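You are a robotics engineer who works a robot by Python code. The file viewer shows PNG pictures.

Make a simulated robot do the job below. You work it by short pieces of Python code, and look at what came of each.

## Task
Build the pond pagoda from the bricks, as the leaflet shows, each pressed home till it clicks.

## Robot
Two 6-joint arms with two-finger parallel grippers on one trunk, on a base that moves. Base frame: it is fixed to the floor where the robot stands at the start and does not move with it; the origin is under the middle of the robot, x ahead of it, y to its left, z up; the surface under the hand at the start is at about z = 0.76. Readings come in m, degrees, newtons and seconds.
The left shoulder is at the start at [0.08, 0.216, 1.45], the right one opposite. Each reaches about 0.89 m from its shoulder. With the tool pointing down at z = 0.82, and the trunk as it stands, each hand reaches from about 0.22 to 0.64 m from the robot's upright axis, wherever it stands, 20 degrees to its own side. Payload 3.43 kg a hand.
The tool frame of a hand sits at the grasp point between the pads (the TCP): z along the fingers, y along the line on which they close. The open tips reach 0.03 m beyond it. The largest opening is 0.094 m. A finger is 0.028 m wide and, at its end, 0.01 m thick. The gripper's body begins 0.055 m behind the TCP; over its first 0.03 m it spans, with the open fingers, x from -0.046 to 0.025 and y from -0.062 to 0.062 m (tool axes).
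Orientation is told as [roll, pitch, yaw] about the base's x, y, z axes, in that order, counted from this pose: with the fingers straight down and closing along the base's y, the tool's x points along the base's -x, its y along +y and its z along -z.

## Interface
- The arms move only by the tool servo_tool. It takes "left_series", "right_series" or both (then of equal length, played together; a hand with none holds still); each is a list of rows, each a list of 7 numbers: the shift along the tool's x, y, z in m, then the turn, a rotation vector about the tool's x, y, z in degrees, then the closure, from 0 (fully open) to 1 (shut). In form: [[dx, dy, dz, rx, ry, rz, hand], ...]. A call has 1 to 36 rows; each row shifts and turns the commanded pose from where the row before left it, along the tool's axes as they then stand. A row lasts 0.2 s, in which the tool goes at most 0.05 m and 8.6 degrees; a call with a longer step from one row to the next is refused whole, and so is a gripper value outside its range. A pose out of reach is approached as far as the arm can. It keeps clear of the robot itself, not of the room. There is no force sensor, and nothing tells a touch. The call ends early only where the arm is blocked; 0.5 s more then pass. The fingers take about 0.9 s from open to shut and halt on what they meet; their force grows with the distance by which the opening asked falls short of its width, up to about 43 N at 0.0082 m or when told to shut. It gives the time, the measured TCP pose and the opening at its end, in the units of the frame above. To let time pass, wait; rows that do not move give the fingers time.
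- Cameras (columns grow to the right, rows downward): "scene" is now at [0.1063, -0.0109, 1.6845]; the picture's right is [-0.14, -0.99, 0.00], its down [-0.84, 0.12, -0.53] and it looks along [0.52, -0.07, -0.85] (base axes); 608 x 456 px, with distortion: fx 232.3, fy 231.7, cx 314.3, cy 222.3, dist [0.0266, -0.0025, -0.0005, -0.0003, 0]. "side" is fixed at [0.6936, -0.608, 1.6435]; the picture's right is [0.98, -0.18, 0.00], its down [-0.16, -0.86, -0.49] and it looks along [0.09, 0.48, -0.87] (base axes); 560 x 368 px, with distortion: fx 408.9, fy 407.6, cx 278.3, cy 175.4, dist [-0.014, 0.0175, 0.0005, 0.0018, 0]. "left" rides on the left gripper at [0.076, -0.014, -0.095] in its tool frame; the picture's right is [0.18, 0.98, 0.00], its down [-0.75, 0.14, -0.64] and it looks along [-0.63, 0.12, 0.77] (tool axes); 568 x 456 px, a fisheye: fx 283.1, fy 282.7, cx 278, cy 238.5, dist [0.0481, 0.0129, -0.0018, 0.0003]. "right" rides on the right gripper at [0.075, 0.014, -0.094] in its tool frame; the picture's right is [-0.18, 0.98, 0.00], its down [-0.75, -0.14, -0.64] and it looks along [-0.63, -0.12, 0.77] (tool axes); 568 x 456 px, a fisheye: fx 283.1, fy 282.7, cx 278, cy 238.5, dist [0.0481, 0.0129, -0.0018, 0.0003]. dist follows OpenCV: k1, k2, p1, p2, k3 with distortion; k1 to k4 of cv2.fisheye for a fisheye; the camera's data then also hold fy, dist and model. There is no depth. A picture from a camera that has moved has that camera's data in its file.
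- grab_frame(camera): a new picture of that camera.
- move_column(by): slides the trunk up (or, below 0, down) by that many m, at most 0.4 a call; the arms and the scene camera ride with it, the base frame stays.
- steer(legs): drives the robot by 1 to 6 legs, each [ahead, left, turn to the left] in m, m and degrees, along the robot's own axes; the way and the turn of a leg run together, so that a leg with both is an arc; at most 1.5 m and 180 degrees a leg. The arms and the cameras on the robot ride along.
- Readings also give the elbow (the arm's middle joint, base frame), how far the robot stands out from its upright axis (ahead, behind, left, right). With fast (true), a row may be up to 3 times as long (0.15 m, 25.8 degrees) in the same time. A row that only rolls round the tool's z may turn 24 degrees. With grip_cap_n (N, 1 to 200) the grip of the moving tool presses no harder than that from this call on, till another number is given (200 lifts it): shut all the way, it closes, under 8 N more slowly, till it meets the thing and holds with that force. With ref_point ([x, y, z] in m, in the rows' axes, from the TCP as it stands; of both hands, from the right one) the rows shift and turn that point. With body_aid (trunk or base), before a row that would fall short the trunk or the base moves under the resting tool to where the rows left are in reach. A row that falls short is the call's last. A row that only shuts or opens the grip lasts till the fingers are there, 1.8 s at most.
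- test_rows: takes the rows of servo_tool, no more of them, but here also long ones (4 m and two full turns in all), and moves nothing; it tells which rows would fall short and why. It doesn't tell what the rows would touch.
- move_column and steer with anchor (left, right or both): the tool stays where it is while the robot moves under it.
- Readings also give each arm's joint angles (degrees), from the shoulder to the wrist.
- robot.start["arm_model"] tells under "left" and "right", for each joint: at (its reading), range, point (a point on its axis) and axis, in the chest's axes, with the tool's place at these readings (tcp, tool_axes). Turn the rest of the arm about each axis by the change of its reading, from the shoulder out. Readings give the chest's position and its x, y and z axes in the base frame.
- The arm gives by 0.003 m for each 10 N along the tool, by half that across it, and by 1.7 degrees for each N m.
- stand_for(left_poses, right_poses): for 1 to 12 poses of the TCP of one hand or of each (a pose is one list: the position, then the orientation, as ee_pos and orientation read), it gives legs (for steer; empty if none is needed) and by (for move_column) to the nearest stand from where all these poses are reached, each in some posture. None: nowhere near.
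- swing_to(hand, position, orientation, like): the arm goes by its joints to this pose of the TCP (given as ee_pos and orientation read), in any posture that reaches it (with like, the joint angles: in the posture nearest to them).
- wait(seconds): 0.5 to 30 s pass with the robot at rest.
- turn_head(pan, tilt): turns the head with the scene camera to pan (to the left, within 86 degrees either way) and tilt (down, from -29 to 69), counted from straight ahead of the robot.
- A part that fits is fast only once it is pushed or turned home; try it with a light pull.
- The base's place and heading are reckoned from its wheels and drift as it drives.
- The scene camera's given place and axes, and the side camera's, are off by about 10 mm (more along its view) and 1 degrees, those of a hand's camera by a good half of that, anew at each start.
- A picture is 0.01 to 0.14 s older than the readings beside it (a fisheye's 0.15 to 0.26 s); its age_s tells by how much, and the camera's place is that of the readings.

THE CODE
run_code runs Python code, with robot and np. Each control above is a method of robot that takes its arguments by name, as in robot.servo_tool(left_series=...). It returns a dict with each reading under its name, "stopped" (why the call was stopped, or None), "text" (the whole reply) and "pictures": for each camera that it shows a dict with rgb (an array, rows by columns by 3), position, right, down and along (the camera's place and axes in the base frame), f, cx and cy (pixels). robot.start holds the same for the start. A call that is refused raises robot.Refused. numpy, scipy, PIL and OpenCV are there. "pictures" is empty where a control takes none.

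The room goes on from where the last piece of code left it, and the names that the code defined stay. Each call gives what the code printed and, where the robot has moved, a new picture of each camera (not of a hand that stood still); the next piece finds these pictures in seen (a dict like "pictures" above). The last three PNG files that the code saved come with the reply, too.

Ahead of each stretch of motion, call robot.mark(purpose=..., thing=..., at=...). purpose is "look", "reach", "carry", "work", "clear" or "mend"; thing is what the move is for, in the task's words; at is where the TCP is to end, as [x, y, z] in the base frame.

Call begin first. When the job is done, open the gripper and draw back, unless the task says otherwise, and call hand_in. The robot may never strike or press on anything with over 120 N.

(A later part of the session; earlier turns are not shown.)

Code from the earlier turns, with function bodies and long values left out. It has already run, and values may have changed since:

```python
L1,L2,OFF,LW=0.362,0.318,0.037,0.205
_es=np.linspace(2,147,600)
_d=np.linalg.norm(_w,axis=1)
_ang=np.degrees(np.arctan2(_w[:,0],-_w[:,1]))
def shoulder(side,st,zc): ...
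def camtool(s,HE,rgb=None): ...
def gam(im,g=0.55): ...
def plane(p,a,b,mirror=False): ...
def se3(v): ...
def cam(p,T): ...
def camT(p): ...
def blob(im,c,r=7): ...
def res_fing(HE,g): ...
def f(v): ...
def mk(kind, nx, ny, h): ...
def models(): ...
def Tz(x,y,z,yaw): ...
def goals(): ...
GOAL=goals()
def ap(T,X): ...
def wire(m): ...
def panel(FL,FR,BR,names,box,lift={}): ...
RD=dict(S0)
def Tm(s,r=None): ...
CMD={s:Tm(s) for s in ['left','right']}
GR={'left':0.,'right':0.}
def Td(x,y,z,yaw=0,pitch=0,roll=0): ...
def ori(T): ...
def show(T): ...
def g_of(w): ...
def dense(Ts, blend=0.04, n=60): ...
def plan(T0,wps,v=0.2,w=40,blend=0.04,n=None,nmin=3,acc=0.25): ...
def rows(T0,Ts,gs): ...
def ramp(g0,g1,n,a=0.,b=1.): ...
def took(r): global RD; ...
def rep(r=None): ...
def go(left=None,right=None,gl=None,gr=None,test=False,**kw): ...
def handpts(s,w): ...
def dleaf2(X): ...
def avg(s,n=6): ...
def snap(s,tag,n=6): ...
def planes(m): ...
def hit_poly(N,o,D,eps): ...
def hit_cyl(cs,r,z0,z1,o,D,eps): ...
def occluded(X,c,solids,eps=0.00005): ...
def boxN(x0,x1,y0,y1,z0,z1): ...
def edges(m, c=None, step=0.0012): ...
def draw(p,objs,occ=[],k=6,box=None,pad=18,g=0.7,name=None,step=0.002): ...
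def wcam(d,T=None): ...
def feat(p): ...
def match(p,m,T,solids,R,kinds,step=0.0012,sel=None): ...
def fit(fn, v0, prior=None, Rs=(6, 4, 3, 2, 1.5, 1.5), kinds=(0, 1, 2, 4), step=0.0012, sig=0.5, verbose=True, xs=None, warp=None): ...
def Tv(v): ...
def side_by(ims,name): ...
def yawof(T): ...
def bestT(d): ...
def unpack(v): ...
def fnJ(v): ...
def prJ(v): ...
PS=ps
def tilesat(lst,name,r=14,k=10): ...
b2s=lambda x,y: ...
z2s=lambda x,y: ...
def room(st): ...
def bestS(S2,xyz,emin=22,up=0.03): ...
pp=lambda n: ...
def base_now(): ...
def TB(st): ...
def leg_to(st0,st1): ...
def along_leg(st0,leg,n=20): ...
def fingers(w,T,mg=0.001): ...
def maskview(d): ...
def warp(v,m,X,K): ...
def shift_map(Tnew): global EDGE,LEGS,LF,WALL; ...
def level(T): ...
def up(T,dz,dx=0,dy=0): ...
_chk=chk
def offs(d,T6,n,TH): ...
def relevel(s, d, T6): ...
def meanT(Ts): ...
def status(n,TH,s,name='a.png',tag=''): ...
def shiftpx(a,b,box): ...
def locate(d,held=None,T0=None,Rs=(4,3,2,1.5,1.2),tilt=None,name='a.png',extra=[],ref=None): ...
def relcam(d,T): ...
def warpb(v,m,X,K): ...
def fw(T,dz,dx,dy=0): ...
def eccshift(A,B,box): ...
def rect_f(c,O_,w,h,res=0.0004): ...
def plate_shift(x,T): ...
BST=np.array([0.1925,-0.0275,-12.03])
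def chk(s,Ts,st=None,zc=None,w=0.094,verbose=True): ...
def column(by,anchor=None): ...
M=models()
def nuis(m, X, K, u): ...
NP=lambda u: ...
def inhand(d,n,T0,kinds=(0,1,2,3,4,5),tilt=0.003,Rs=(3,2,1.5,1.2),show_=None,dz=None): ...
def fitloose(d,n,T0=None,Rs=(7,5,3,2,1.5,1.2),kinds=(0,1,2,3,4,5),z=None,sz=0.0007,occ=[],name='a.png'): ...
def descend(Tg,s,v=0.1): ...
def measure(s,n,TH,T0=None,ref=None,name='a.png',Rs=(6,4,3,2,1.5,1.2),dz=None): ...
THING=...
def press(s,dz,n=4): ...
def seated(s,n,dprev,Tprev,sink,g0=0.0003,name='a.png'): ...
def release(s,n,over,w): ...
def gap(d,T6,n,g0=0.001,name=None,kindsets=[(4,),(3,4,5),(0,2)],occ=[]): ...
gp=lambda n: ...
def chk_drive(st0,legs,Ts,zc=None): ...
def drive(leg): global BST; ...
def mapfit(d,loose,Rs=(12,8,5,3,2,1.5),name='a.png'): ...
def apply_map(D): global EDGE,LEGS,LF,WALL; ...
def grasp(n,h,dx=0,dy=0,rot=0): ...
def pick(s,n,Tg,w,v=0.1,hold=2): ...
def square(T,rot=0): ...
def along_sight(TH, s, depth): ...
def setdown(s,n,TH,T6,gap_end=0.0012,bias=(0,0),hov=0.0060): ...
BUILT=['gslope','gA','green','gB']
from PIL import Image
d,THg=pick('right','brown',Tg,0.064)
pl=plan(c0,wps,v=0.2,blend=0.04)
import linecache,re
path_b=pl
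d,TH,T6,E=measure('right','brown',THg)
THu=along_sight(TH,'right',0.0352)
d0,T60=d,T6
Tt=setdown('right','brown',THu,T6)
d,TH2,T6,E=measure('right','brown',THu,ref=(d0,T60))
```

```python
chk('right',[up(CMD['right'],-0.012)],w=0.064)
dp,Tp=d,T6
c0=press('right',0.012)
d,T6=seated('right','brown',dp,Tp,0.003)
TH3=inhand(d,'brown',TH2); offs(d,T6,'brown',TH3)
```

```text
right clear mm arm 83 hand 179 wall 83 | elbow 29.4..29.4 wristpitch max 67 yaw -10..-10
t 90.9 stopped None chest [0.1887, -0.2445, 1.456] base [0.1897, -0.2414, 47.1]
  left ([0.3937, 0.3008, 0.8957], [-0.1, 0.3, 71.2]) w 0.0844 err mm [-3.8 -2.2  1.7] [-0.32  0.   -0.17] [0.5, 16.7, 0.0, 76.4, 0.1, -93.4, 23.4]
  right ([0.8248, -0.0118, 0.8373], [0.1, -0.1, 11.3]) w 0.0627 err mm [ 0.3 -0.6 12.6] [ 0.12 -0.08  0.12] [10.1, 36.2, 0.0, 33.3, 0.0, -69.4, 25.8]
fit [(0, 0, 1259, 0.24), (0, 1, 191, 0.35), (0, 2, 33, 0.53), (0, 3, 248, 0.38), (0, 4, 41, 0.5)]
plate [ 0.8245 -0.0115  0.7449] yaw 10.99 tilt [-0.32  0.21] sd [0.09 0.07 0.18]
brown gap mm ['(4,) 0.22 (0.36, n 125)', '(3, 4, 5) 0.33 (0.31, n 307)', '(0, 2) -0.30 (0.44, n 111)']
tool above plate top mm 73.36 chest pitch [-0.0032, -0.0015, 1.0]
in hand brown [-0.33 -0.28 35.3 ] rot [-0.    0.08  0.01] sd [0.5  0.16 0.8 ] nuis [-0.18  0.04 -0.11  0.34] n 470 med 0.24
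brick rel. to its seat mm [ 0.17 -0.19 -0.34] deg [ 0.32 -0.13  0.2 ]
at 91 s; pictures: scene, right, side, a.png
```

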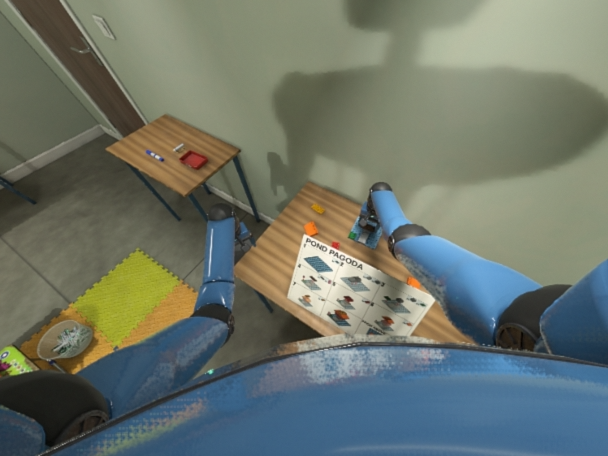

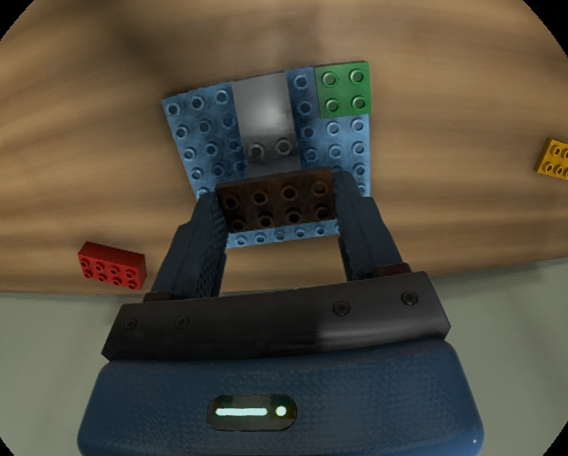

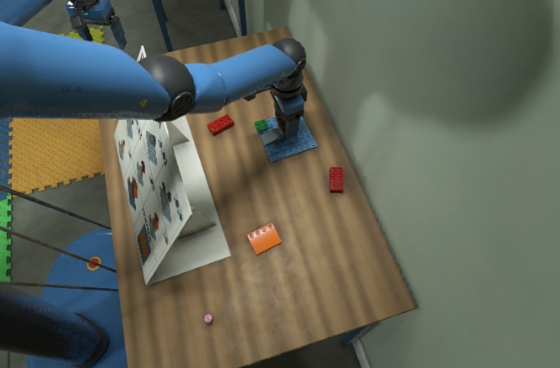

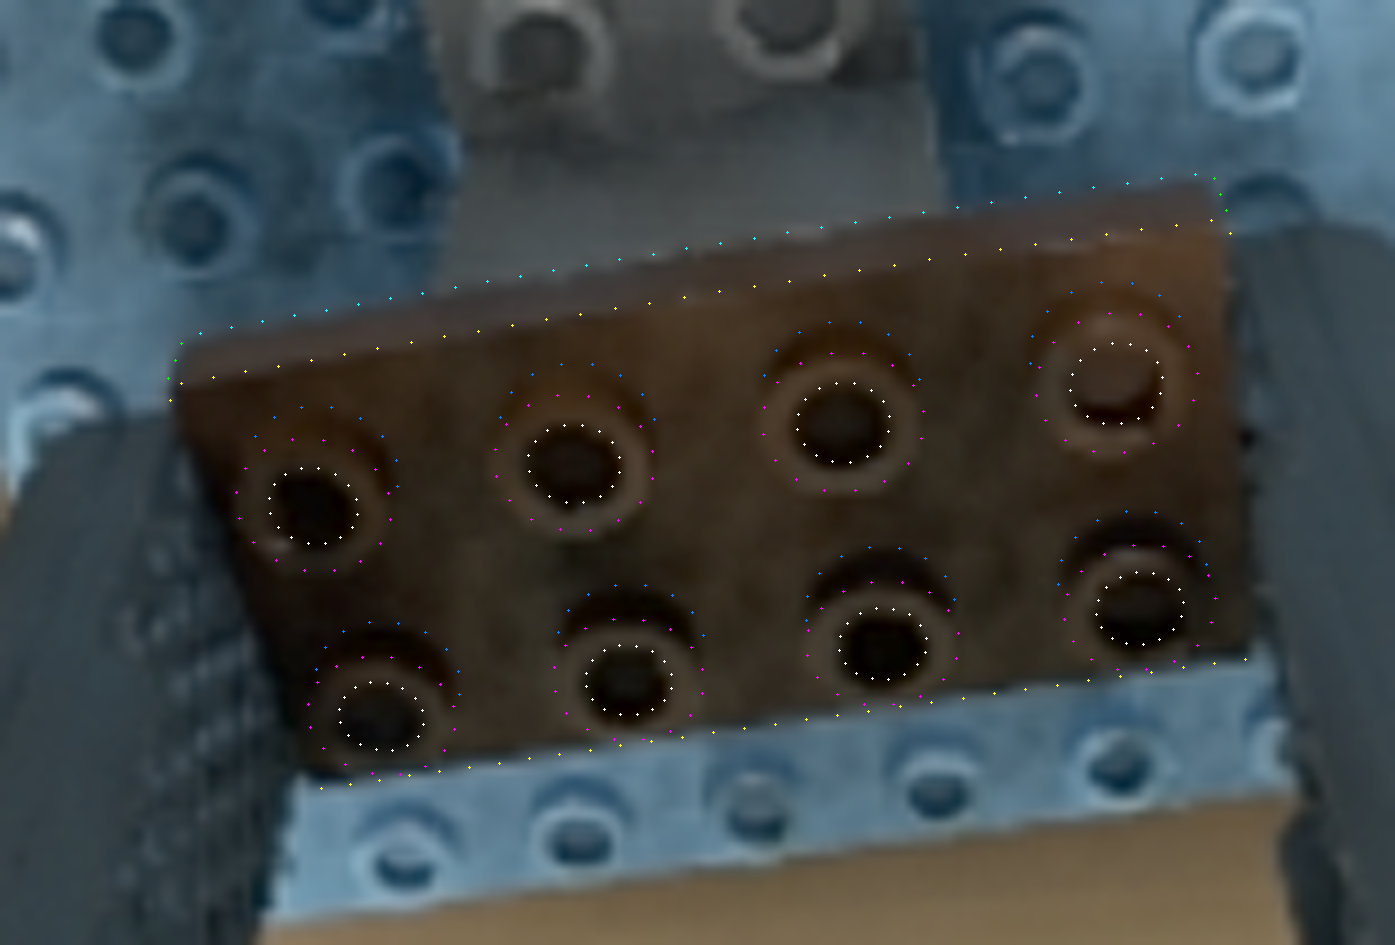

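```python
BUILT.append('brown')
PS['plate']=Tz(0.8247,-0.0115,0.7555,11.05)
cu=up(CMD['right'],0.0106)
print({k:(np.shape(v) if hasattr(v,'__len__') else v) for k,v in M['pink'].items()} if isinstance(M['pink'],dict) else M['pink'])
zc=1.4562
for yaw in (-40,-30,-20,-10,0,10,20,30):
    Tg=Td(0.582,-0.4363,0.7562+0.040,yaw)
    print(yaw,end=' '); chk('right',[up(Tg,0.04),Tg],zc=zc,w=0.04)
Pp=ap(PS['plate']@GOAL['pink'],[0,0,0.04])[0]; print(Pp)
for yaw in (-20,-10,0,11,20,30):
    Tg=Td(*Pp,yaw)
    print(yaw,end=' '); chk('right',[up(Tg,0.04),Tg,up(Tg,-0.005)],zc=zc,w=0.04)
print(RD['right_joint angles'], [j['range'] for j in robot.start['arm_model']['right']['joints']] if 'joints' in robot.start['arm_model']['right'] else robot.start['arm_model']['right'])
```

```text
{'kind': (), 'nx': 1, 'ny': 1, 'h': 0.0192, 'a': 0.00775, 'b': 0.00775, 'prof': None, 'studs': (1, 2)}
-40 right clear mm arm 63 hand 18 wall 358 | elbow 98.9..107.5 wristpitch max 84 yaw -79..-79
-30 right clear mm arm 63 hand 28 wall 364 | elbow 98.9..107.5 wristpitch max 84 yaw -79..-79
-20 right clear mm arm 63 hand 39 wall 367 | elbow 98.9..107.5 wristpitch max 84 yaw -79..-79
-10 right clear mm arm 63 hand 44 wall 368 | elbow 98.9..107.5 wristpitch max 84 yaw -79..-79
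0 right clear mm arm 63 hand 42 wall 370 | elbow 98.9..107.5 wristpitch max 84 yaw -79..-79
10 right clear mm arm 63 hand 43 wall 371 | elbow 98.9..107.5 wristpitch max 84 yaw -79..-79
20 right clear mm arm 63 hand 43 wall 369 | elbow 98.9..107.5 wristpitch max 84 yaw -79..-79
30 right clear mm arm 63 hand 43 wall 367 | elbow 98.9..107.5 wristpitch max 84 yaw -79..-79
[0.759  0.0327 0.8083]
-20 right clear mm arm 40 hand 132 wall 139 | elbow 30.9..50.8 wristpitch max 79 yaw -2..-2
-10 right clear mm arm 40 hand 122 wall 140 | elbow 30.9..50.8 wristpitch max 79 yaw -2..-2
0 right clear mm arm 40 hand 115 wall 143 | elbow 30.9..50.8 wristpitch max 79 yaw -2..-2
11 right clear mm arm 40 hand 111 wall 143 | elbow 30.9..50.8 wristpitch max 79 yaw -2..-2
20 right clear mm arm 40 hand 111 wall 141 | elbow 30.9..50.8 wristpitch max 79 yaw -2..-2
30 right clear mm arm 40 hand 114 wall 139 | elbow 30.9..50.8 wristpitch max 79 yaw -2..-2
[10.1, 36.2, 0.0, 33.3, 0.0, -69.4, 25.8] {'at': [2.01, 6.52, 0.0, 105.59, -0.02, -112.08, -2.05], 'range': [[-107.0, 107.0], [-66.0, 124.0], [0.0, 0.0], [2.0, 147.0], [-164.0, 164.0], [-115.0, 115.0], [-172.0, 172.0]], 'point': [[0.0796, -0.2156, 0.1021], [0.0797, -0.2156, 0.0002], [0.092, -0.216, -0.1078], [0.1576, -0.2183, -0.3556], [0.2656, -0.2221, -0.3517], [0.4655, -0.2291, -0.2703], [0.4656, -0.2292, -0.3403]], 'axis': [[0.0002, 0.0, -1.0], [-0.0351, -0.9994, 0.0], [0.0, 0.0, 0.0], [-0.0351, -0.9994, 0.0], [0.9258, -0.0325, 0.3766], [-0.0352, -0.9994, 0.0003], [0.0008, -0.0003, -1.0]], 'slides': [False, False, False, False, False, False, False], 'tcp': [0.4657, -0.2292, -0.4753], 'tool_axes': [[-1.0, -0.0006, -0.0008], [-0.0006, 1.0, -0.0003], [0.0008, -0.0003, -1.0]]}
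at 91 s; pictures: none, as the robot has not moved
```

```python
xs=np.arange(0.56,0.87,0.03); ys=np.arange(0.05,-0.56,-0.04)
for z in (0.83,0.87,0.91):
    print('z',z,'x=',xs.round(2))
    for y in ys:
        o=chk('right',[Td(x,y,z,0) for x in xs],zc=1.4562,w=0.04,verbose=False)
        print('%5.2f'%y,' '.join('%5.0f'%(min(a[0],a[1])*1000) for a in o))
```

```text
z 0.83 x= [0.56 0.59 0.62 0.65 0.68 0.71 0.74 0.77 0.8  0.83 0.86]
 0.05   -28   -19   -12    -4     6    20    39    68 -1000 -1000 -1000
 0.01   -27   -23   -18   -12    -5     4    18    36    65 -1000 -1000
-0.03   -31   -25   -21   -17   -12    -6     4    18    37    68 -1000
-0.07   -37   -26   -23   -20   -17   -12    -5     6    20    42    78
-0.11   -37   -26   -24   -22   -19   -16   -10    -2     9    26    52
-0.15   -33   -27   -25   -23   -21   -18   -14    -8     2    16    37
-0.19   -39   -29   -25   -23   -22   -19   -16   -11    -4     8    26
-0.23   -35   -35   -25   -24   -22   -20   -18   -13    -7     4    19
-0.27   -35   -40   -25   -24   -22   -21   -19   -15    -9     1    15
-0.31   -39   -34   -27   -24   -23   -21   -19   -16   -10    -1    13
-0.35   -16   -11   -18    -7    -8    -8    -8    -6    -3     5    17
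-0.39    -7    10    21    22    18    14    12    11    13    17    27
-0.43    32    40    56    49    42    37    33    30    30    33    42
-0.47    72    77    79    70    63    57    52    49    47    50    59
-0.51   111   104    95    87    80    74    69    66    65    68    78
-0.55   122   115   107   100    94    89    85    82    82    87   102
z 0.87 x= [0.56 0.59 0.62 0.65 0.68 0.71 0.74 0.77 0.8  0.83 0.86]
 0.05   -24   -23     2    15    20    28    40    57    84 -1000 -1000
 0.01   -30   -27    -3     9    12    17    25    37    54    82   139
-0.03   -36   -21    -9     7     8    10    15    23    36    55    86
-0.07   -38   -16   -15     6     5     6     9    15    24    38    61
-0.11   -33   -21   -21     5     5     5     6     9    16    27    44
-0.15   -38   -28   -26    -1     5     4     4     6    11    20    34
-0.19   -36   -34   -24    -7     6     4     4     4     8    15    26
-0.23   -30   -40   -18   -12     7     5     3     4     6    12    22
-0.27   -24   -35   -18   -18     7     5     4     3     5    10    19
-0.31   -19   -36   -25   -24     2     6     4     3     5     9    18
-0.35   -19   -11    -5   -15     2    12    10     9    10    14    21
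-0.39    -4    -2    17    25    32    28    24    22    22    24    30
-0.43    34    37    46    60    52    46    41    38    36    37    43
-0.47    74    77    83    79    71    64    58    54    52    52    57
-0.51   114   114   104    95    87    80    74    69    67    68    74
-0.55   131   123   114   106    99    93    88    84    82    84    92
z 0.91 x= [0.56 0.59 0.62 0.65 0.68 0.71 0.74 0.77 0.8  0.83 0.86]
 0.05   -23   -13   -18     8    35    38    45    57    75   103   158
 0.01   -28    -7   -24     2    29    30    34    41    53    72   102
-0.03   -33    -7   -27    -4    23    26    27    31    39    53    73
-0.07   -32   -14   -21   -10    17    24    23    25    30    40    55
-0.11   -27   -20   -15   -15    10    24    22    22    25    32    43
-0.15   -21   -26    -9   -21     4    25    22    20    22    26    35
-0.19   -20   -31    -4   -27    -1    25    22    20    20    23    30
-0.23   -18   -33   -11   -23    -7    19    24    20    19    21    27
-0.27   -18   -29   -17   -18   -13    13    25    21    19    20    25
-0.31   -19   -24   -24   -12   -19     7    26    22    19    20    24
-0.35   -14   -18    -5    -3   -10     9    30    25    23    24    28
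-0.39     0    -2     4    24    29    38    40    35    32    32    35
-0.43    38    38    42    53    67    59    52    47    44    43    46
-0.47    78    78    82    89    81    73    66    60    57    56    59
-0.51   118   118   113   103    94    86    79    74    70    70    73
-0.55   139   130   121   112   104    97    91    86    84    84    89
at 91 s; pictures: none, as the robot has not moved
```

```python
Th=Td(0.582,-0.4363,0.7562+0.040+0.034,-10)
wps=[up(cu,0.045),Td(0.815,-0.12,0.925,7),Td(0.775,-0.385,0.925,-2),Td(0.65,-0.455,0.885,-8),up(Th,0.012,0.004,-0.003),Th]
path=plan(cu,wps,v=0.24,blend=0.06); print(len(path))
o=chk('right',path,w=0.078)
for P,a in zip(path,o): print(P[:3,3].round(3),(a[:3]*1000).round(0),a[3:].round(0))
```

```text
17
right clear mm arm 24 hand 45 wall 83 | elbow 39.3..109.0 wristpitch max 103 yaw -79..-10
[ 0.824 -0.011  0.842] [ 70. 180.  83.] [ 39.  73. -10.]
[ 0.824 -0.012  0.864] [ 62. 172.  83.] [ 48.  79. -10.]
[ 0.822 -0.036  0.888] [ 46. 160.  88.] [ 61.  87. -12.]
[ 0.819 -0.079  0.908] [ 33. 146.  97.] [ 73.  93. -16.]
[ 0.814 -0.124  0.92 ] [ 27. 134. 108.] [ 82.  98. -21.]
[ 0.807 -0.171  0.925] [ 25. 120. 119.] [ 88. 100. -26.]
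[ 0.8   -0.218  0.925] [ 24. 106. 131.] [ 93. 101. -32.]
[ 0.793 -0.265  0.925] [ 24.  92. 142.] [ 96. 102. -38.]
[ 0.786 -0.312  0.925] [ 26.  77. 154.] [ 99. 102. -45.]
[ 0.775 -0.358  0.924] [ 31.  68. 169.] [100. 103. -52.]
[ 0.748 -0.396  0.916] [ 42.  63. 200.] [103. 102. -58.]
[ 0.71  -0.421  0.904] [ 54.  62. 240.] [106. 100. -64.]
[ 0.67  -0.441  0.89 ] [ 67.  70. 282.] [108.  97. -70.]
[ 0.629 -0.449  0.87 ] [ 76.  69. 323.] [109.  92. -76.]
[ 0.6   -0.443  0.851] [ 76.  55. 351.] [109.  88. -78.]
[ 0.584 -0.438  0.837] [ 75.  47. 366.] [107.  85. -79.]
[ 0.582 -0.436  0.83 ] [ 73.  45. 368.] [106.  83. -79.]
at 91 s; pictures: none, as the robot has not moved
```

```python
cu=release('right','brown',0.0106,0.078)
robot.mark(purpose='reach',thing=THING['pink'],at=[0.582,-0.4363,0.7962])
n=len(path)
go(right=path+[Th]*2,gr=ramp(GR['right'],g_of(0.040),n,0.25,0.8)+[g_of(0.040)]*2)
d=snap('right','hover pink'); Tp=fitloose(d,'pink',name='a.png',Rs=(10,7,5,3,2,1.5,1.2))
```

```text
t 92.2 stopped None chest [0.1925, -0.2418, 1.4556] base [0.1898, -0.2413, 47.1]
  left ([0.3967, 0.3024, 0.8946], [0.1, 0.3, 71.3]) w 0.0844 err mm [-0.8 -0.6  0.6] [-0.25  0.19 -0.07] [0.5, 16.7, 0.0, 76.6, 0.1, -93.6, 23.4]
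  right ([0.8237, -0.0129, 0.8352], [-0.1, -0.1, 11.3]) w 0.0778 err mm [-0.8 -1.7 -0.1] [-0.08 -0.12  0.12] [10.1, 34.3, 0.0, 37.3, -0.1, -71.4, 26.0]
t 95.5 stopped None chest [0.1928, -0.2419, 1.4557] base [0.1898, -0.2413, 47.1]
  left ([0.3968, 0.3023, 0.8943], [0.1, 0.3, 71.3]) w 0.0844 err mm [-0.7 -0.7  0.3] [-0.25  0.19 -0.07] [0.5, 16.7, 0.0, 76.5, 0.1, -93.5, 23.4]
  right ([0.6539, -0.4474, 0.8811], [0.3, 0.3, -7.4]) w 0.0397 err mm [ 71.9 -11.1  50.9] [0.34 0.25 2.6 ] [72.7, -12.9, 0.0, 108.0, 0.1, -95.4, -17.9]
Traceback (most recent call last):
  File "code96", line 5, in <module>
    d=snap('right','hover pink'); Tp=fitloose(d,'pink',name='a.png',Rs=(10,7,5,3,2,1.5,1.2))
                                     ~~~~~~~~^^^^^^^^^^^^^^^^^^^^^^^^^^^^^^^^^^^^^^^^^^^^^^^
  File "code59", line 11, in fitloose
    v,s_=fit(lambda v:[(pc,[(M[n],Tv(v))],oc)],[T0[0,3],T0[1,3],z0,y0,0,0,0,0],prior=lambda v:np.r_[(v[2]-z0)/sz,(v[3]-y0)/(0.001 if n=='pink' else 0.3),NP(v[4:])],Rs=Rs,kinds=kinds,verbose=False,warp=lambda v,m,X,K:nuis(m,X,K,v[4:]))
         ~~~^^^^^^^^^^^^^^^^^^^^^^^^^^^^^^^^^^^^^^^^^^^^^^^^^^^^^^^^^^^^^^^^^^^^^^^^^^^^^^^^^^^^^^^^^^^^^^^^^^^^^^^^^^^^^^^^^^^^^^^^^^^^^^^^^^^^^^^^^^^^^^^^^^^^^^^^^^^^^^^^^^^^^^^^^^^^^^^^^^^^^^^^^^^^^^^^^^^^^^^^^^^^^^^^^^^^^^^^^^^^^^
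  File "code19", line 49, in fit
    s_=least_squares(ff,v,x_scale=0.001 if xs is None else xs,method='lm',max_nfev=20*len(v)+40); v=s_.x
ValueError: Method 'lm' doesn't work when the number of residuals is less than the number of variables.
at 95 s; pictures: scene, right, side
```

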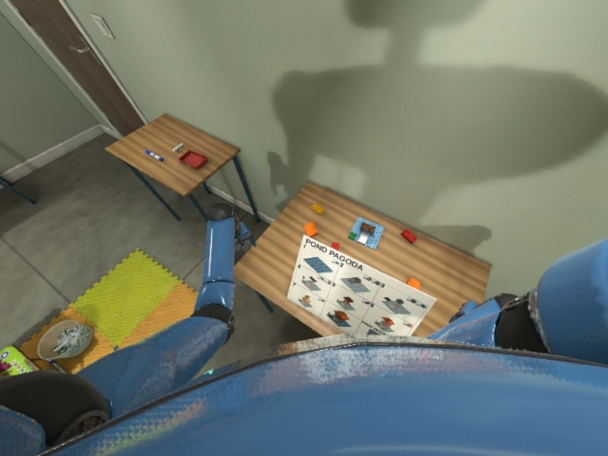

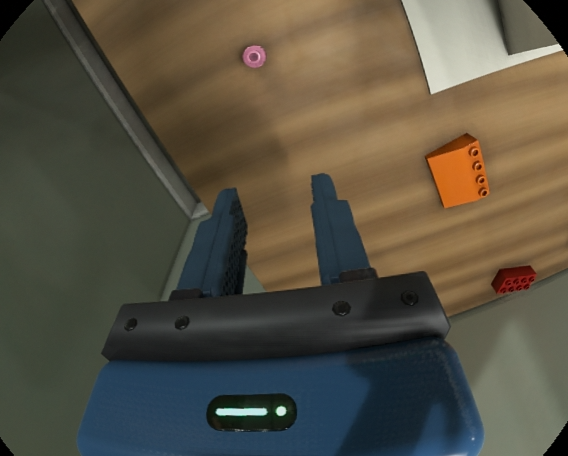

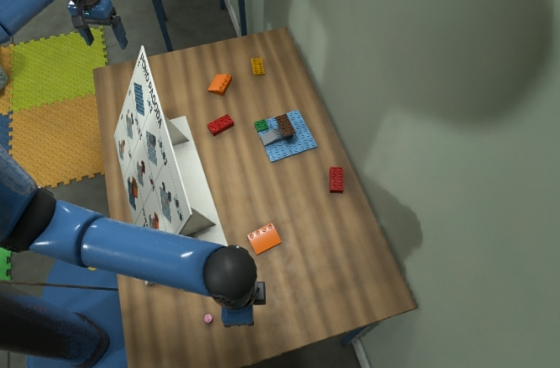

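```python
Tnow=Tm('right'); print(np.round(Tnow,4)); print(np.round(d['Tpic'],4), ori(d['Tpic']))
CMD['right']=Td(0.6548,-0.4465,0.8805,-7.8)
def ua(T,zc,st=None,s='right'):
    st=BST if st is None else st
    wr=ap(T,[0,0,-LW])[0]; S=shoulder(s,st,zc); d=wr-S; r=np.hypot(d[0],d[1]); D=np.hypot(r,d[2])
    e=np.interp(-D,-_d[45:],_es[45:]); a=np.degrees(np.arctan2(r,-d[2]))-np.interp(e,_es,_ang); return round(a,1),round(e,1),round((np.degrees(np.arctan2(d[1],d[0]))-st[2]+180)%360-180,1)
print(ua(CMD['right'],1.4557))
Tg=Td(0.582,-0.4363,0.7962,-10)
for zc in (1.456,1.48,1.505): print(zc,ua(Tg,zc),ua(up(Tg,0.03),zc))
go(right=[Tg],test=True)
print(robot.stand_for(right_poses=[[0.582,-0.4363,0.7962,0,0,-10],[0.582,-0.4363,0.83,0,0,-10]])['text'])
```

```text
[[-0.9917  0.1288 -0.0045  0.6539]
 [ 0.1288  0.9917  0.0059 -0.4474]
 [ 0.0052  0.0052 -1.      0.8811]
 [ 0.      0.      0.      1.    ]]
[[-0.9919  0.1273 -0.0038  0.654 ]
 [ 0.1273  0.9919  0.006  -0.4457]
 [ 0.0046  0.0055 -1.      0.8787]
 [ 0.      0.      0.      1.    ]] [ 0.3128  0.2611 -7.3109]
(np.float64(-13.0), np.float64(108.0), np.float64(-72.6))
1.456 (np.float64(-21.3), np.float64(99.0), np.float64(-78.7)) (np.float64(-22.7), np.float64(105.5), np.float64(-78.7))
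1.48 (np.float64(-20.0), np.float64(93.4), np.float64(-78.7)) (np.float64(-21.6), np.float64(100.3), np.float64(-78.7))
1.505 (np.float64(-18.2), np.float64(87.3), np.float64(-78.7)) (np.float64(-20.3), np.float64(94.6), np.float64(-78.7))
right hand would fall short: row 1 (row 1: the arm would meet the robot's body; short by 0.112 m and 2.0 degrees; no clear posture reaches the last pose from here; it does with the base 0.071 m ahead and 0.071 to the left; it does with the tool turned by [12.0, 9.0, 0.0] degrees about the base axes; with body_aid the robot looks for a place from which the rows are in reach)
legs: [[0.0, 0.075, 0.0]]
by: 0.0
at 95 s; pictures: scene, side
```

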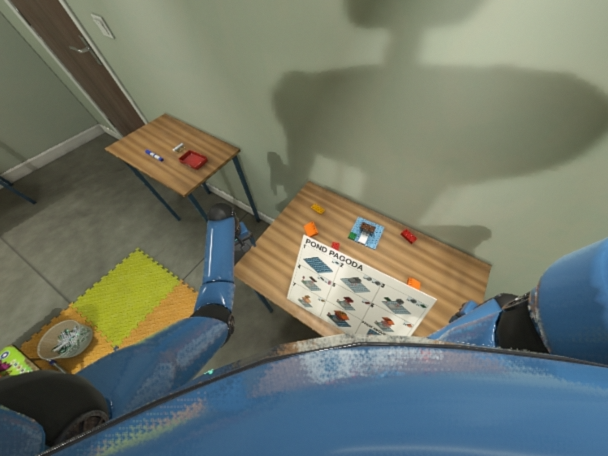

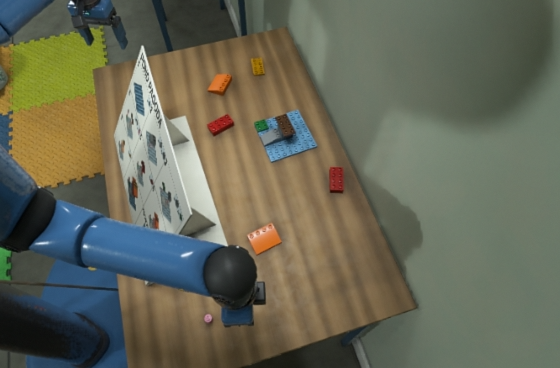

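```python
print(room(BST))
def reach_ok(T,s='right'):
    r=robot.test_rows(**{s+'_series':rows(CMD[s],[T],GR[s])}); return r['text']
zc=RD['chest position'][2]; S=shoulder('right',BST,zc); print(S)
for ry in (-50,-65,-80,-95):
    az=np.radians(ry+BST[2])
    for r in (0.21,0.23,0.25,0.27,0.29):
        T_=Td(S[0]+r*np.cos(az),S[1]+r*np.sin(az),0.796,-10); t=reach_ok(T_)
        ok='fall short' not in t
        if ok: print(ry,r,ua(T_,zc),t[:60]); break
    else: print(ry,'none')
```

```text
(np.float64(0.016474672661822492), 0.09488710362969541)
[ 0.4066 -0.3294  1.4557]
-50 none
-65 0.29 (np.float64(-8.5), np.float64(88.6), np.float64(-65.0)) every row is in reach
-80 0.27 (np.float64(-11.6), np.float64(91.4), np.float64(-80.0)) every row is in reach
-95 0.27 (np.float64(-11.6), np.float64(91.4), np.float64(-95.0)) every row is in reach
at 95 s; pictures: scene, side
```

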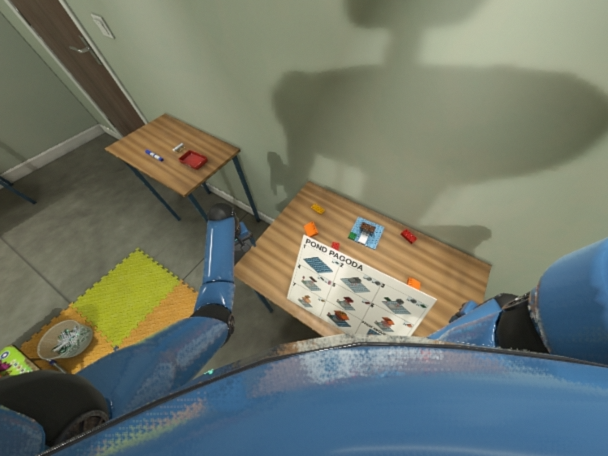

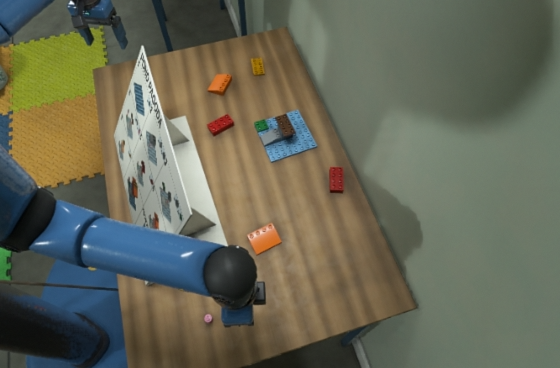

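```python
def via_ok(T_):
    mid=Td(S[0]+0.36*np.cos(az),S[1]+0.36*np.sin(az),0.85,-10); m0=Td(0.76,-0.47,0.87,-8)
    r=robot.test_rows(right_series=rows(CMD['right'],[m0,mid,T_],GR['right'])); return r['text']
for ry in (-20,-35,-50,-65,-80,-95):
    az=np.radians(ry+BST[2])
    for r in np.arange(0.17,0.31,0.01):
        T_=Td(S[0]+r*np.cos(az),S[1]+r*np.sin(az),0.81,-10); t=via_ok(T_)
        if 'fall short' not in t: print(ry,round(r,2),ua(T_,zc),t[:60]); break
    else: print(ry,'none',t)
```

```text
-20 0.18 (np.float64(-25.8), np.float64(104.5), np.float64(-20.0)) every row is in reach
-35 0.25 (np.float64(-15.3), np.float64(97.1), np.float64(-35.0)) every row is in reach
-50 0.27 (np.float64(-12.2), np.float64(94.5), np.float64(-50.0)) every row is in reach
-65 0.27 (np.float64(-12.2), np.float64(94.5), np.float64(-65.0)) every row is in reach
-80 0.26 (np.float64(-13.7), np.float64(95.8), np.float64(-80.0)) every row is in reach
-95 0.26 (np.float64(-13.7), np.float64(95.8), np.float64(-95.0)) every row is in reach
at 95 s; pictures: scene, side
```

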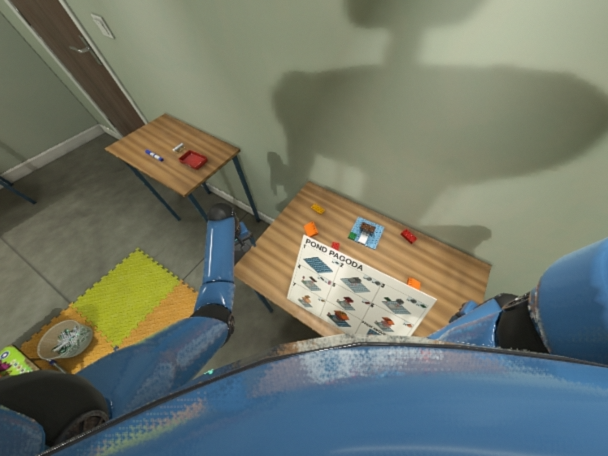

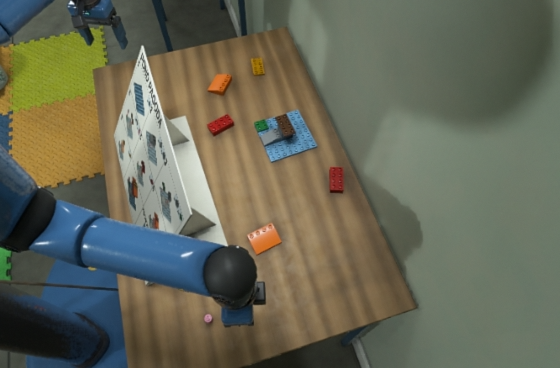

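```python
PL=PS['plate']
tasks={'pinkpick':(Td(0.582,-0.4363,0.796,-10),(0,0.035)),
 'pinkplace':(Td(*ap(PL@GOAL['pink'],[0,0,0.04])[0],11),(-0.005,0.03)),
 'redApick':(Td(0.6635,0.0489,0.796,23),(0,0.035)),
 'redAplace':(Td(*ap(PL@GOAL['redA'],[0,0,0.04])[0],11),(-0.012,0.03)),
 'redBpick':(Td(0.922,-0.1701,0.796,-14),(0,0.035)),
 'redBplace':(Td(*ap(PL@GOAL['redB'],[0,0,0.04])[0],11),(-0.012,0.03))}
ZC=np.arange(1.38,1.5051,0.005)
def evalst(st,verbose=False):
    res={}
    for k,(T_,dz) in tasks.items():
        ok=[]
        for z in ZC:
            Ts=[up(T_,a) for a in dz]
            u=[ua(x,z,st) for x in Ts]
            if min(a[0] for a in u)<-11.5 or max(abs(a[2]) for a in u)>102: continue
            o=_chk('right',Ts,st,z,0.04,False)
            if o[:,3].min()<24: continue
            ok.append((z,o[:,0].min()))
        res[k]=np.array(ok)
    if verbose:
        for k,a in res.items():
            g=a[a[:,1]>=0.02] if len(a) else a
            print(k,'best %.0f at %.3f'%(a[:,1].max()*1000,a[a[:,1].argmax(),0]) if len(a) else None,'range>=20mm',g[[0,-1],0].round(3) if len(g) else None)
    return res
import time; t0=time.time()
out=[]
for h in (35,41,47,53):
    for y in np.arange(-0.22,-0.10,0.02):
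        xs_=np.arange(0.25,0.05,-0.002); x=next(x for x in xs_ if room(np.array([x,y,h]))[0]>=0.016)
        st=np.array([x,y,h]); 
        if room(st)[1]<0.02: continue
        r=evalst(st); sc=[(a[:,1].max()*1000 if len(a) else -99) for a in r.values()]
        print(st.round(3),shoulder('right',st,0)[:2].round(3),np.round(sc),round(room(st)[1],3))
print(time.time()-t0)
```

```text
[ 0.204 -0.22  35.   ] [ 0.393 -0.351] [-99.  33.  22.  61.  25.  68.] 0.087
[ 0.202 -0.2   35.   ] [ 0.391 -0.331] [-99.  43.  24.  66.  34.  70.] 0.106
[ 0.2  -0.18 35.  ] [ 0.389 -0.311] [-99.  43.  22.  73.  37.  78.] 0.126
[ 0.198 -0.16  35.   ] [ 0.387 -0.291] [-99.  49.  12.  75.  33.  81.] 0.145
[ 0.196 -0.14  35.   ] [ 0.385 -0.271] [-99.  51.   6.  78.  37.  85.] 0.164
[ 0.194 -0.12  35.   ] [ 0.383 -0.251] [55. 53.  0. 82. 35. 85.] 0.147
[ 0.196 -0.22  41.   ] [ 0.398 -0.33 ] [-99.  45.  21.  67.  33.  76.] 0.101
[ 0.194 -0.2   41.   ] [ 0.396 -0.31 ] [-99.  50.  19.  74.  35.  79.] 0.121
[ 0.192 -0.18  41.   ] [ 0.394 -0.29 ] [-99.  51.  11.  76.  39.  82.] 0.14
[ 0.19 -0.16 41.  ] [ 0.392 -0.27 ] [-99.  53.   5.  85.  43.  87.] 0.16
[ 0.188 -0.14  41.   ] [ 0.39 -0.25] [54. 55. -1. 83. 41. 86.] 0.177
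[ 0.186 -0.12  41.   ] [ 0.388 -0.23 ] [51. 53. -5. 87. 41. 81.] 0.162
[ 0.192 -0.22  47.   ] [ 0.404 -0.309] [-99.  50.  17.  79.  46.  84.] 0.115
[ 0.19 -0.2  47.  ] [ 0.402 -0.289] [-99.  57.   9.  81.  43.  88.] 0.134
[ 0.186 -0.18  47.   ] [ 0.398 -0.269] [-99.  59.   3.  86.  42.  88.] 0.154
[ 0.184 -0.16  47.   ] [ 0.396 -0.249] [-99.  57.  -2.  90.  48.  82.] 0.173
[ 0.182 -0.14  47.   ] [ 0.394 -0.229] [50. 51. -6. 83. 47. 77.] 0.192
[ 0.18 -0.12 47.  ] [ 0.392 -0.209] [47. 46. -9. 78. 48. 73.] 0.183
[ 0.188 -0.22  53.   ] [ 0.408 -0.286] [-99.  58.   7.  88.  50.  89.] 0.125
[ 0.186 -0.2   53.   ] [ 0.406 -0.266] [-99.  60.   2.  91.  47.  82.] 0.143
[ 0.182 -0.18  53.   ] [ 0.402 -0.246] [-99.  54.  -3.  85.  48.  78.] 0.163
[ 0.18 -0.16 53.  ] [ 0.4   -0.226] [-99.  48.  -6.  79.  47.  73.] 0.181
[ 0.178 -0.14  53.   ] [ 0.398 -0.206] [-99.  43.  -9.  74.  48.  69.] 0.2
[ 0.176 -0.12  53.   ] [ 0.396 -0.186] [-99.  38. -12.  70.  50.  66.] 0.198
3.8332204818725586
at 95 s; pictures: none, as the robot has not moved
```

```python
CMD['right']=Td(0.6545,-0.4465,0.8800,-7.5,0.25,0.25)
d=snap('right','near pink')
for n_ in ('orB','redB'):
    try: fitloose(d,n_,name=None,Rs=(10,7,5,3,2,1.5,1.2))
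    except Exception as e: print(n_,e)
Tp=fitloose(d,'pink',name='a.png',Rs=(10,7,5,3,2,1.5,1.2))
def leanT(P,yaw,pitch,h=0.0103):
    T_=Td(0,0,0,yaw,pitch); T_[:3,3]=np.array(P)+[0,0,h]-T_[:3,2]*0.0328; return T_
for yaw,pit in ((-31,18),(-25,18),(-31,20),(-20,20)):
    Tg=leanT(Tp[:3,3],yaw,pit); print(yaw,pit,Tg[:3,3].round(4),ua(Tg,zc),ua(up(Tg,0.03),zc)); chk('right',[up(Tg,0.03),Tg],w=0.04)
    go(right=[up(Tg,0.03),Tg],test=True)
```

```text
orB [ 0.7216 -0.2897  0.7565] yaw 108.02 sd [0.46 0.44 0.65] nuis [ 0.02 -0.01 -0.04  0.92] n 454 med 0.3
redB [ 0.9177 -0.173   0.7562] yaw 75.71 sd [1.14 0.84 0.68] nuis [-0.25 -0.   -0.09  0.94] n 566 med 0.25
pink [ 0.5803 -0.4397  0.7565] yaw -0.69 sd [0.16 0.22 0.7 ] nuis [-0.05  0.06 -0.12  0.5 ] n 127 med 0.21
-31 18 [ 0.589  -0.4449  0.798 ] (np.float64(-9.8), np.float64(88.2), np.float64(-79.4)) (np.float64(-11.0), np.float64(95.0), np.float64(-79.4))
right clear mm arm 67 hand 57 wall 325 | elbow 88.2..95.0 wristpitch max 102 yaw -79..-79
every row is in reach
-25 18 [ 0.5895 -0.444   0.798 ] (np.float64(-9.8), np.float64(88.3), np.float64(-77.8)) (np.float64(-11.1), np.float64(95.0), np.float64(-77.8))
right clear mm arm 63 hand 58 wall 321 | elbow 88.3..95.0 wristpitch max 102 yaw -78..-78
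every row is in reach
-31 20 [ 0.59   -0.4455  0.7976] (np.float64(-8.4), np.float64(86.5), np.float64(-79.4)) (np.float64(-9.7), np.float64(93.3), np.float64(-79.4))
right clear mm arm 67 hand 60 wall 319 | elbow 86.5..93.3 wristpitch max 104 yaw -79..-79
every row is in reach
-20 20 [ 0.5909 -0.4435  0.7976] (np.float64(-8.6), np.float64(86.7), np.float64(-76.2)) (np.float64(-9.9), np.float64(93.5), np.float64(-76.2))
right clear mm arm 59 hand 63 wall 310 | elbow 86.7..93.5 wristpitch max 103 yaw -76..-76
every row is in reach
at 95 s; pictures: scene, side, a.png
```

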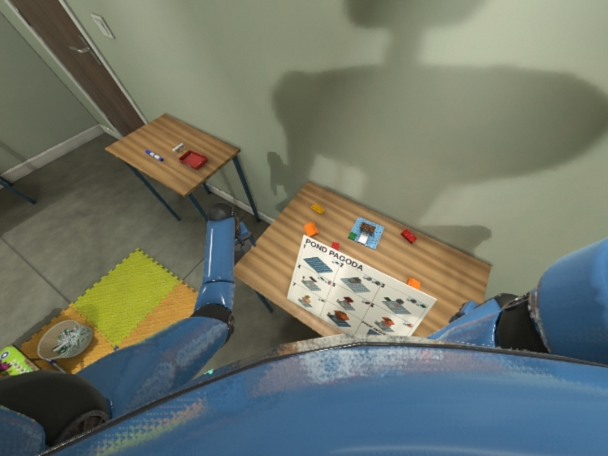

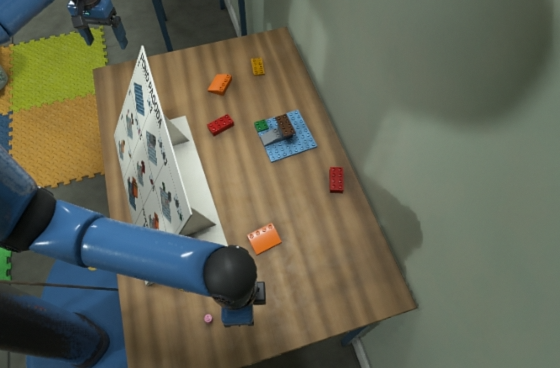

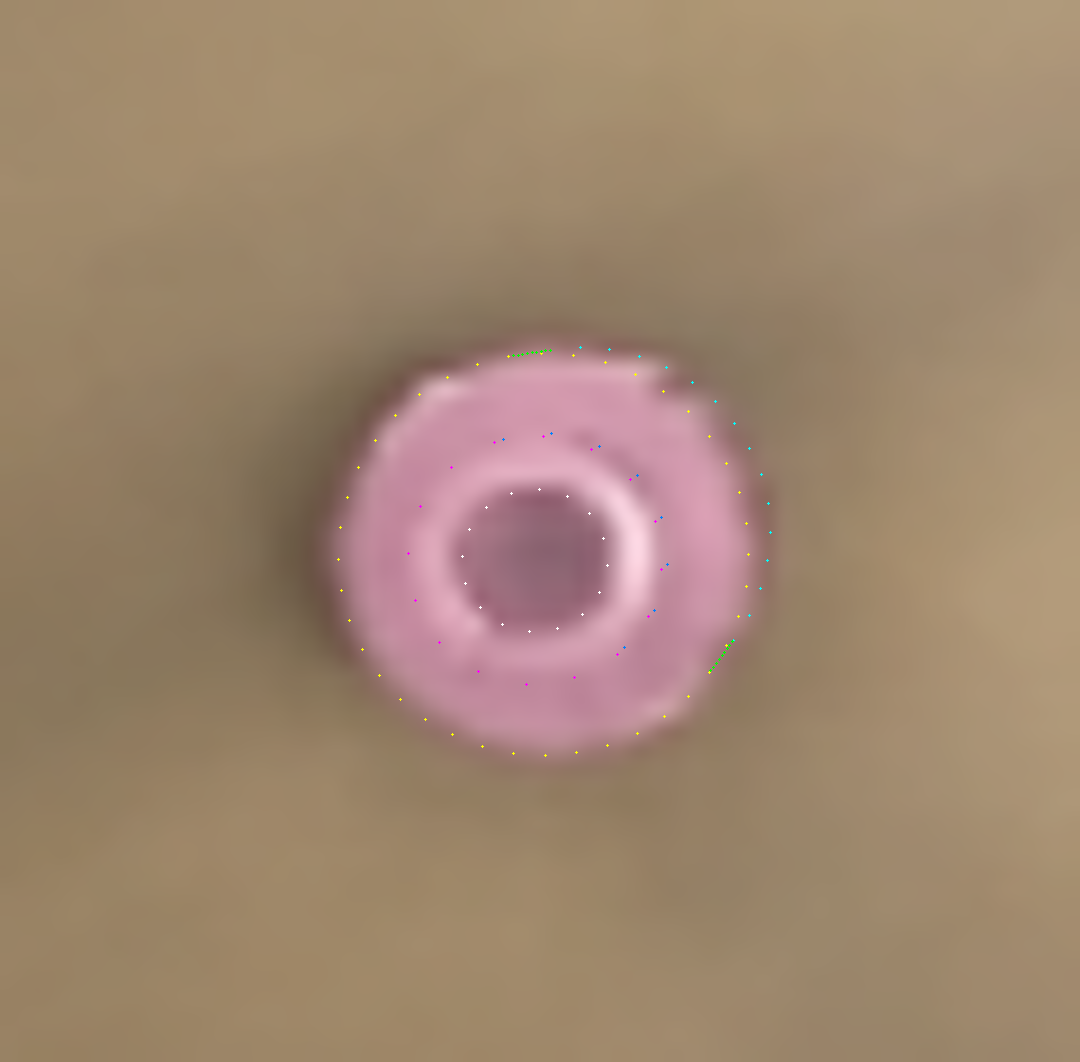

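```python
PS['pink']=Tz(0.5805,-0.4392,0.7563,0)
Tg=leanT(PS['pink'][:3,3],-31,18)
seat=(PS['plate']@GOAL['pink'])[:3,3]
for yaw in (-31,-40,-50,-60):
    Tt=leanT(seat,yaw,18); print(yaw,Tt[:3,3].round(4)); chk('right',[up(Tt,0.03),Tt,up(Tt,-0.005)],w=0.02)
def LT(x,y,z,yaw): return Td(x,y,z,yaw,18)
Tt=leanT(seat,-50,18)
wps=[up(Tg,0.03,0.005,-0.003),LT(0.70,-0.44,0.865,-31),LT(0.80,-0.33,0.885,-31),LT(0.805,-0.15,0.895,-38),LT(0.765,-0.02,0.885,-48),up(Tt,0.035),up(Tt,0.009)]
pth=plan(Tg,wps,v=0.22,blend=0.06); print(len(pth))
o=chk('right',pth,w=0.02)
for P,a in zip(pth,o): print(P[:3,3].round(3),(a[:3]*1000).round(0),a[3:].round(0),ua(P,zc))
go(right=[up(Tg,0.03),Tg]+pth+[up(Tt,-0.005)],test=True)
```

```text
-31 [0.7677 0.0275 0.8098]
right clear mm arm -1000 hand -1000 wall -1000 | elbow -0.7..31.7 wristpitch max 76 yaw -9..0
-40 [0.7668 0.0262 0.8098]
right clear mm arm -1000 hand -1000 wall -1000 | elbow -0.7..39.0 wristpitch max 76 yaw -10..0
-50 [0.7655 0.025  0.8098]
right clear mm arm 46 hand 160 wall 105 | elbow 26.3..45.4 wristpitch max 76 yaw -10..-10
-60 [0.7641 0.024  0.8098]
right clear mm arm 33 hand 156 wall 108 | elbow 36.1..50.8 wristpitch max 75 yaw -10..-10
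19
right clear mm arm 17 hand 57 wall 88 | elbow 36.0..92.5 wristpitch max 108 yaw -79..-10
[ 0.59  -0.445  0.804] [ 68.  57. 324.] [ 90.  98. -79.] (np.float64(-9.9), np.float64(89.5), np.float64(-79.3))
[ 0.597 -0.446  0.821] [ 70.  59. 317.] [ 92. 101. -79.] (np.float64(-9.6), np.float64(92.5), np.float64(-78.8))
[ 0.624 -0.445  0.838] [ 66.  64. 290.] [ 93. 104. -76.] (np.float64(-6.6), np.float64(92.5), np.float64(-76.0))
[ 0.664 -0.441  0.852] [ 59.  73. 250.] [ 90. 106. -72.] (np.float64(-1.7), np.float64(90.1), np.float64(-72.3))
[ 0.702 -0.427  0.864] [ 48.  81. 210.] [ 87. 108. -68.] (np.float64(2.9), np.float64(87.0), np.float64(-67.7))
[ 0.735 -0.401  0.872] [ 36.  89. 175.] [ 84. 108. -63.] (np.float64(6.7), np.float64(84.0), np.float64(-62.5))
[ 0.764 -0.369  0.878] [ 26. 105. 142.] [ 81. 107. -57.] (np.float64(10.1), np.float64(80.6), np.float64(-57.3))
[ 0.787 -0.333  0.883] [ 20. 127. 116.] [ 78. 107. -52.] (np.float64(13.1), np.float64(77.6), np.float64(-52.2))
[ 0.8   -0.292  0.887] [ 17. 146. 100.] [ 76. 106. -47.] (np.float64(14.8), np.float64(75.9), np.float64(-46.9))
[ 0.802 -0.249  0.889] [ 18. 157.  94.] [ 75. 105. -42.] (np.float64(15.4), np.float64(75.5), np.float64(-41.7))
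[ 0.803 -0.206  0.892] [ 20. 166.  89.] [ 74. 103. -36.] (np.float64(16.4), np.float64(74.4), np.float64(-36.5))
[ 0.802 -0.163  0.893] [ 22. 173.  88.] [ 73. 101. -31.] (np.float64(17.6), np.float64(73.0), np.float64(-31.4))
[ 0.795 -0.121  0.892] [ 24. 175.  92.] [ 72.  99. -26.] (np.float64(18.4), np.float64(71.6), np.float64(-26.3))
[ 0.783 -0.079  0.89 ] [ 25. 171.  99.] [ 70.  96. -21.] (np.float64(19.0), np.float64(70.3), np.float64(-21.3))
[ 0.772 -0.038  0.884] [ 27. 165. 106.] [ 67.  92. -16.] (np.float64(20.3), np.float64(67.2), np.float64(-16.4))
[ 0.765 -0.     0.867] [ 32. 168. 108.] [ 59.  85. -12.] (np.float64(23.6), np.float64(59.2), np.float64(-12.2))
[0.765 0.021 0.844] [ 43. 168. 106.] [ 48.  77. -10.] (np.float64(27.9), np.float64(47.7), np.float64(-10.3))
[0.766 0.025 0.825] [ 51. 164. 105.] [ 39.  72. -10.] (np.float64(30.8), np.float64(39.2), np.float64(-9.9))
[0.766 0.025 0.819] [ 55. 162. 105.] [ 36.  70. -10.] (np.float64(31.9), np.float64(36.0), np.float64(-9.9))
every row is in reach
at 95 s; pictures: scene, side
```

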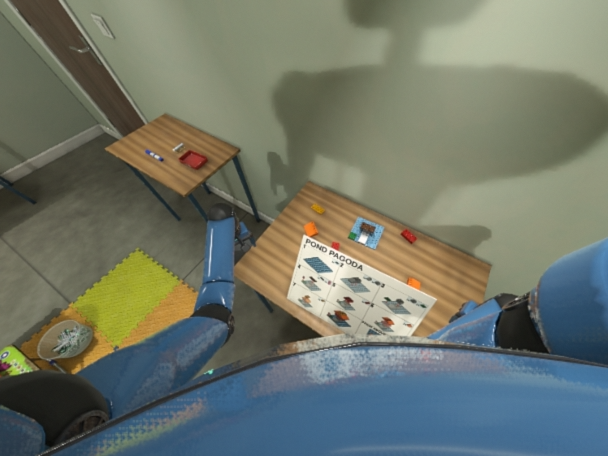

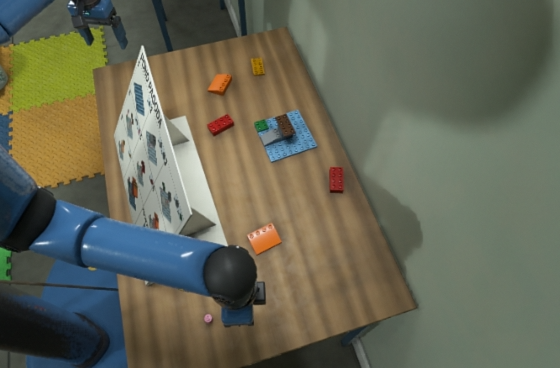

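```python
Th=up(Tg,0.026)
mid=Td(0.632,-0.449,0.858,-20,11)
pth=plan(CMD['right'],[mid,Th],v=0.15,w=35,blend=0.03); print(len(pth))
o=chk('right',pth,w=0.04)
print([ua(P,zc)[0] for P in pth])
t=robot.test_rows(right_series=rows(CMD['right'],pth,GR['right']))['text']; print(t)
if 'every row' in t:
    robot.mark(purpose='reach',thing=THING['pink'],at=Tg[:3,3].round(4).tolist())
    go(right=pth+[Th]*2,gr=g_of(0.036))
    d=snap('right','hover pink'); print(d['Tpic'][:3,3],ori(d['Tpic']),ori(CMD['right']))
    Tp=fitloose(d,'pink',name='a.png',Rs=(10,7,5,3,2,1.5,1.2))
```

```text
7
right clear mm arm 67 hand 57 wall 298 | elbow 94.1..107.3 wristpitch max 101 yaw -79..-73
[np.float64(-12.7), np.float64(-12.0), np.float64(-10.8), np.float64(-10.2), np.float64(-10.5), np.float64(-10.8), np.float64(-10.9)]
every row is in reach
t 97.3 stopped None chest [0.1926, -0.242, 1.4557] base [0.1898, -0.2413, 47.1]
  left ([0.3967, 0.3022, 0.8943], [0.1, 0.3, 71.3]) w 0.0844 err mm [-0.8 -0.8  0.3] [-0.25  0.19 -0.07] [0.5, 16.7, 0.0, 76.5, 0.1, -93.5, 23.4]
  right ([0.586, -0.4443, 0.8246], [0.0, 17.8, -31.0]) w 0.0358 err mm [-3.2  0.1  0.8] [-0.1  -0.17 -0.  ] [79.5, -11.2, 0.0, 94.6, -0.3, -101.2, -1.1]
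[ 0.5862 -0.4435  0.8224] [  0.0282  17.8931 -30.9063] [  0.  18. -31.]
pink [ 0.5795 -0.4392  0.7565] yaw 0.00 sd [0.17 0.22 0.69] nuis [ 0.07  0.06 -0.05  0.53] n 128 med 0.2
at 97 s; pictures: scene, right, side, a.png
```

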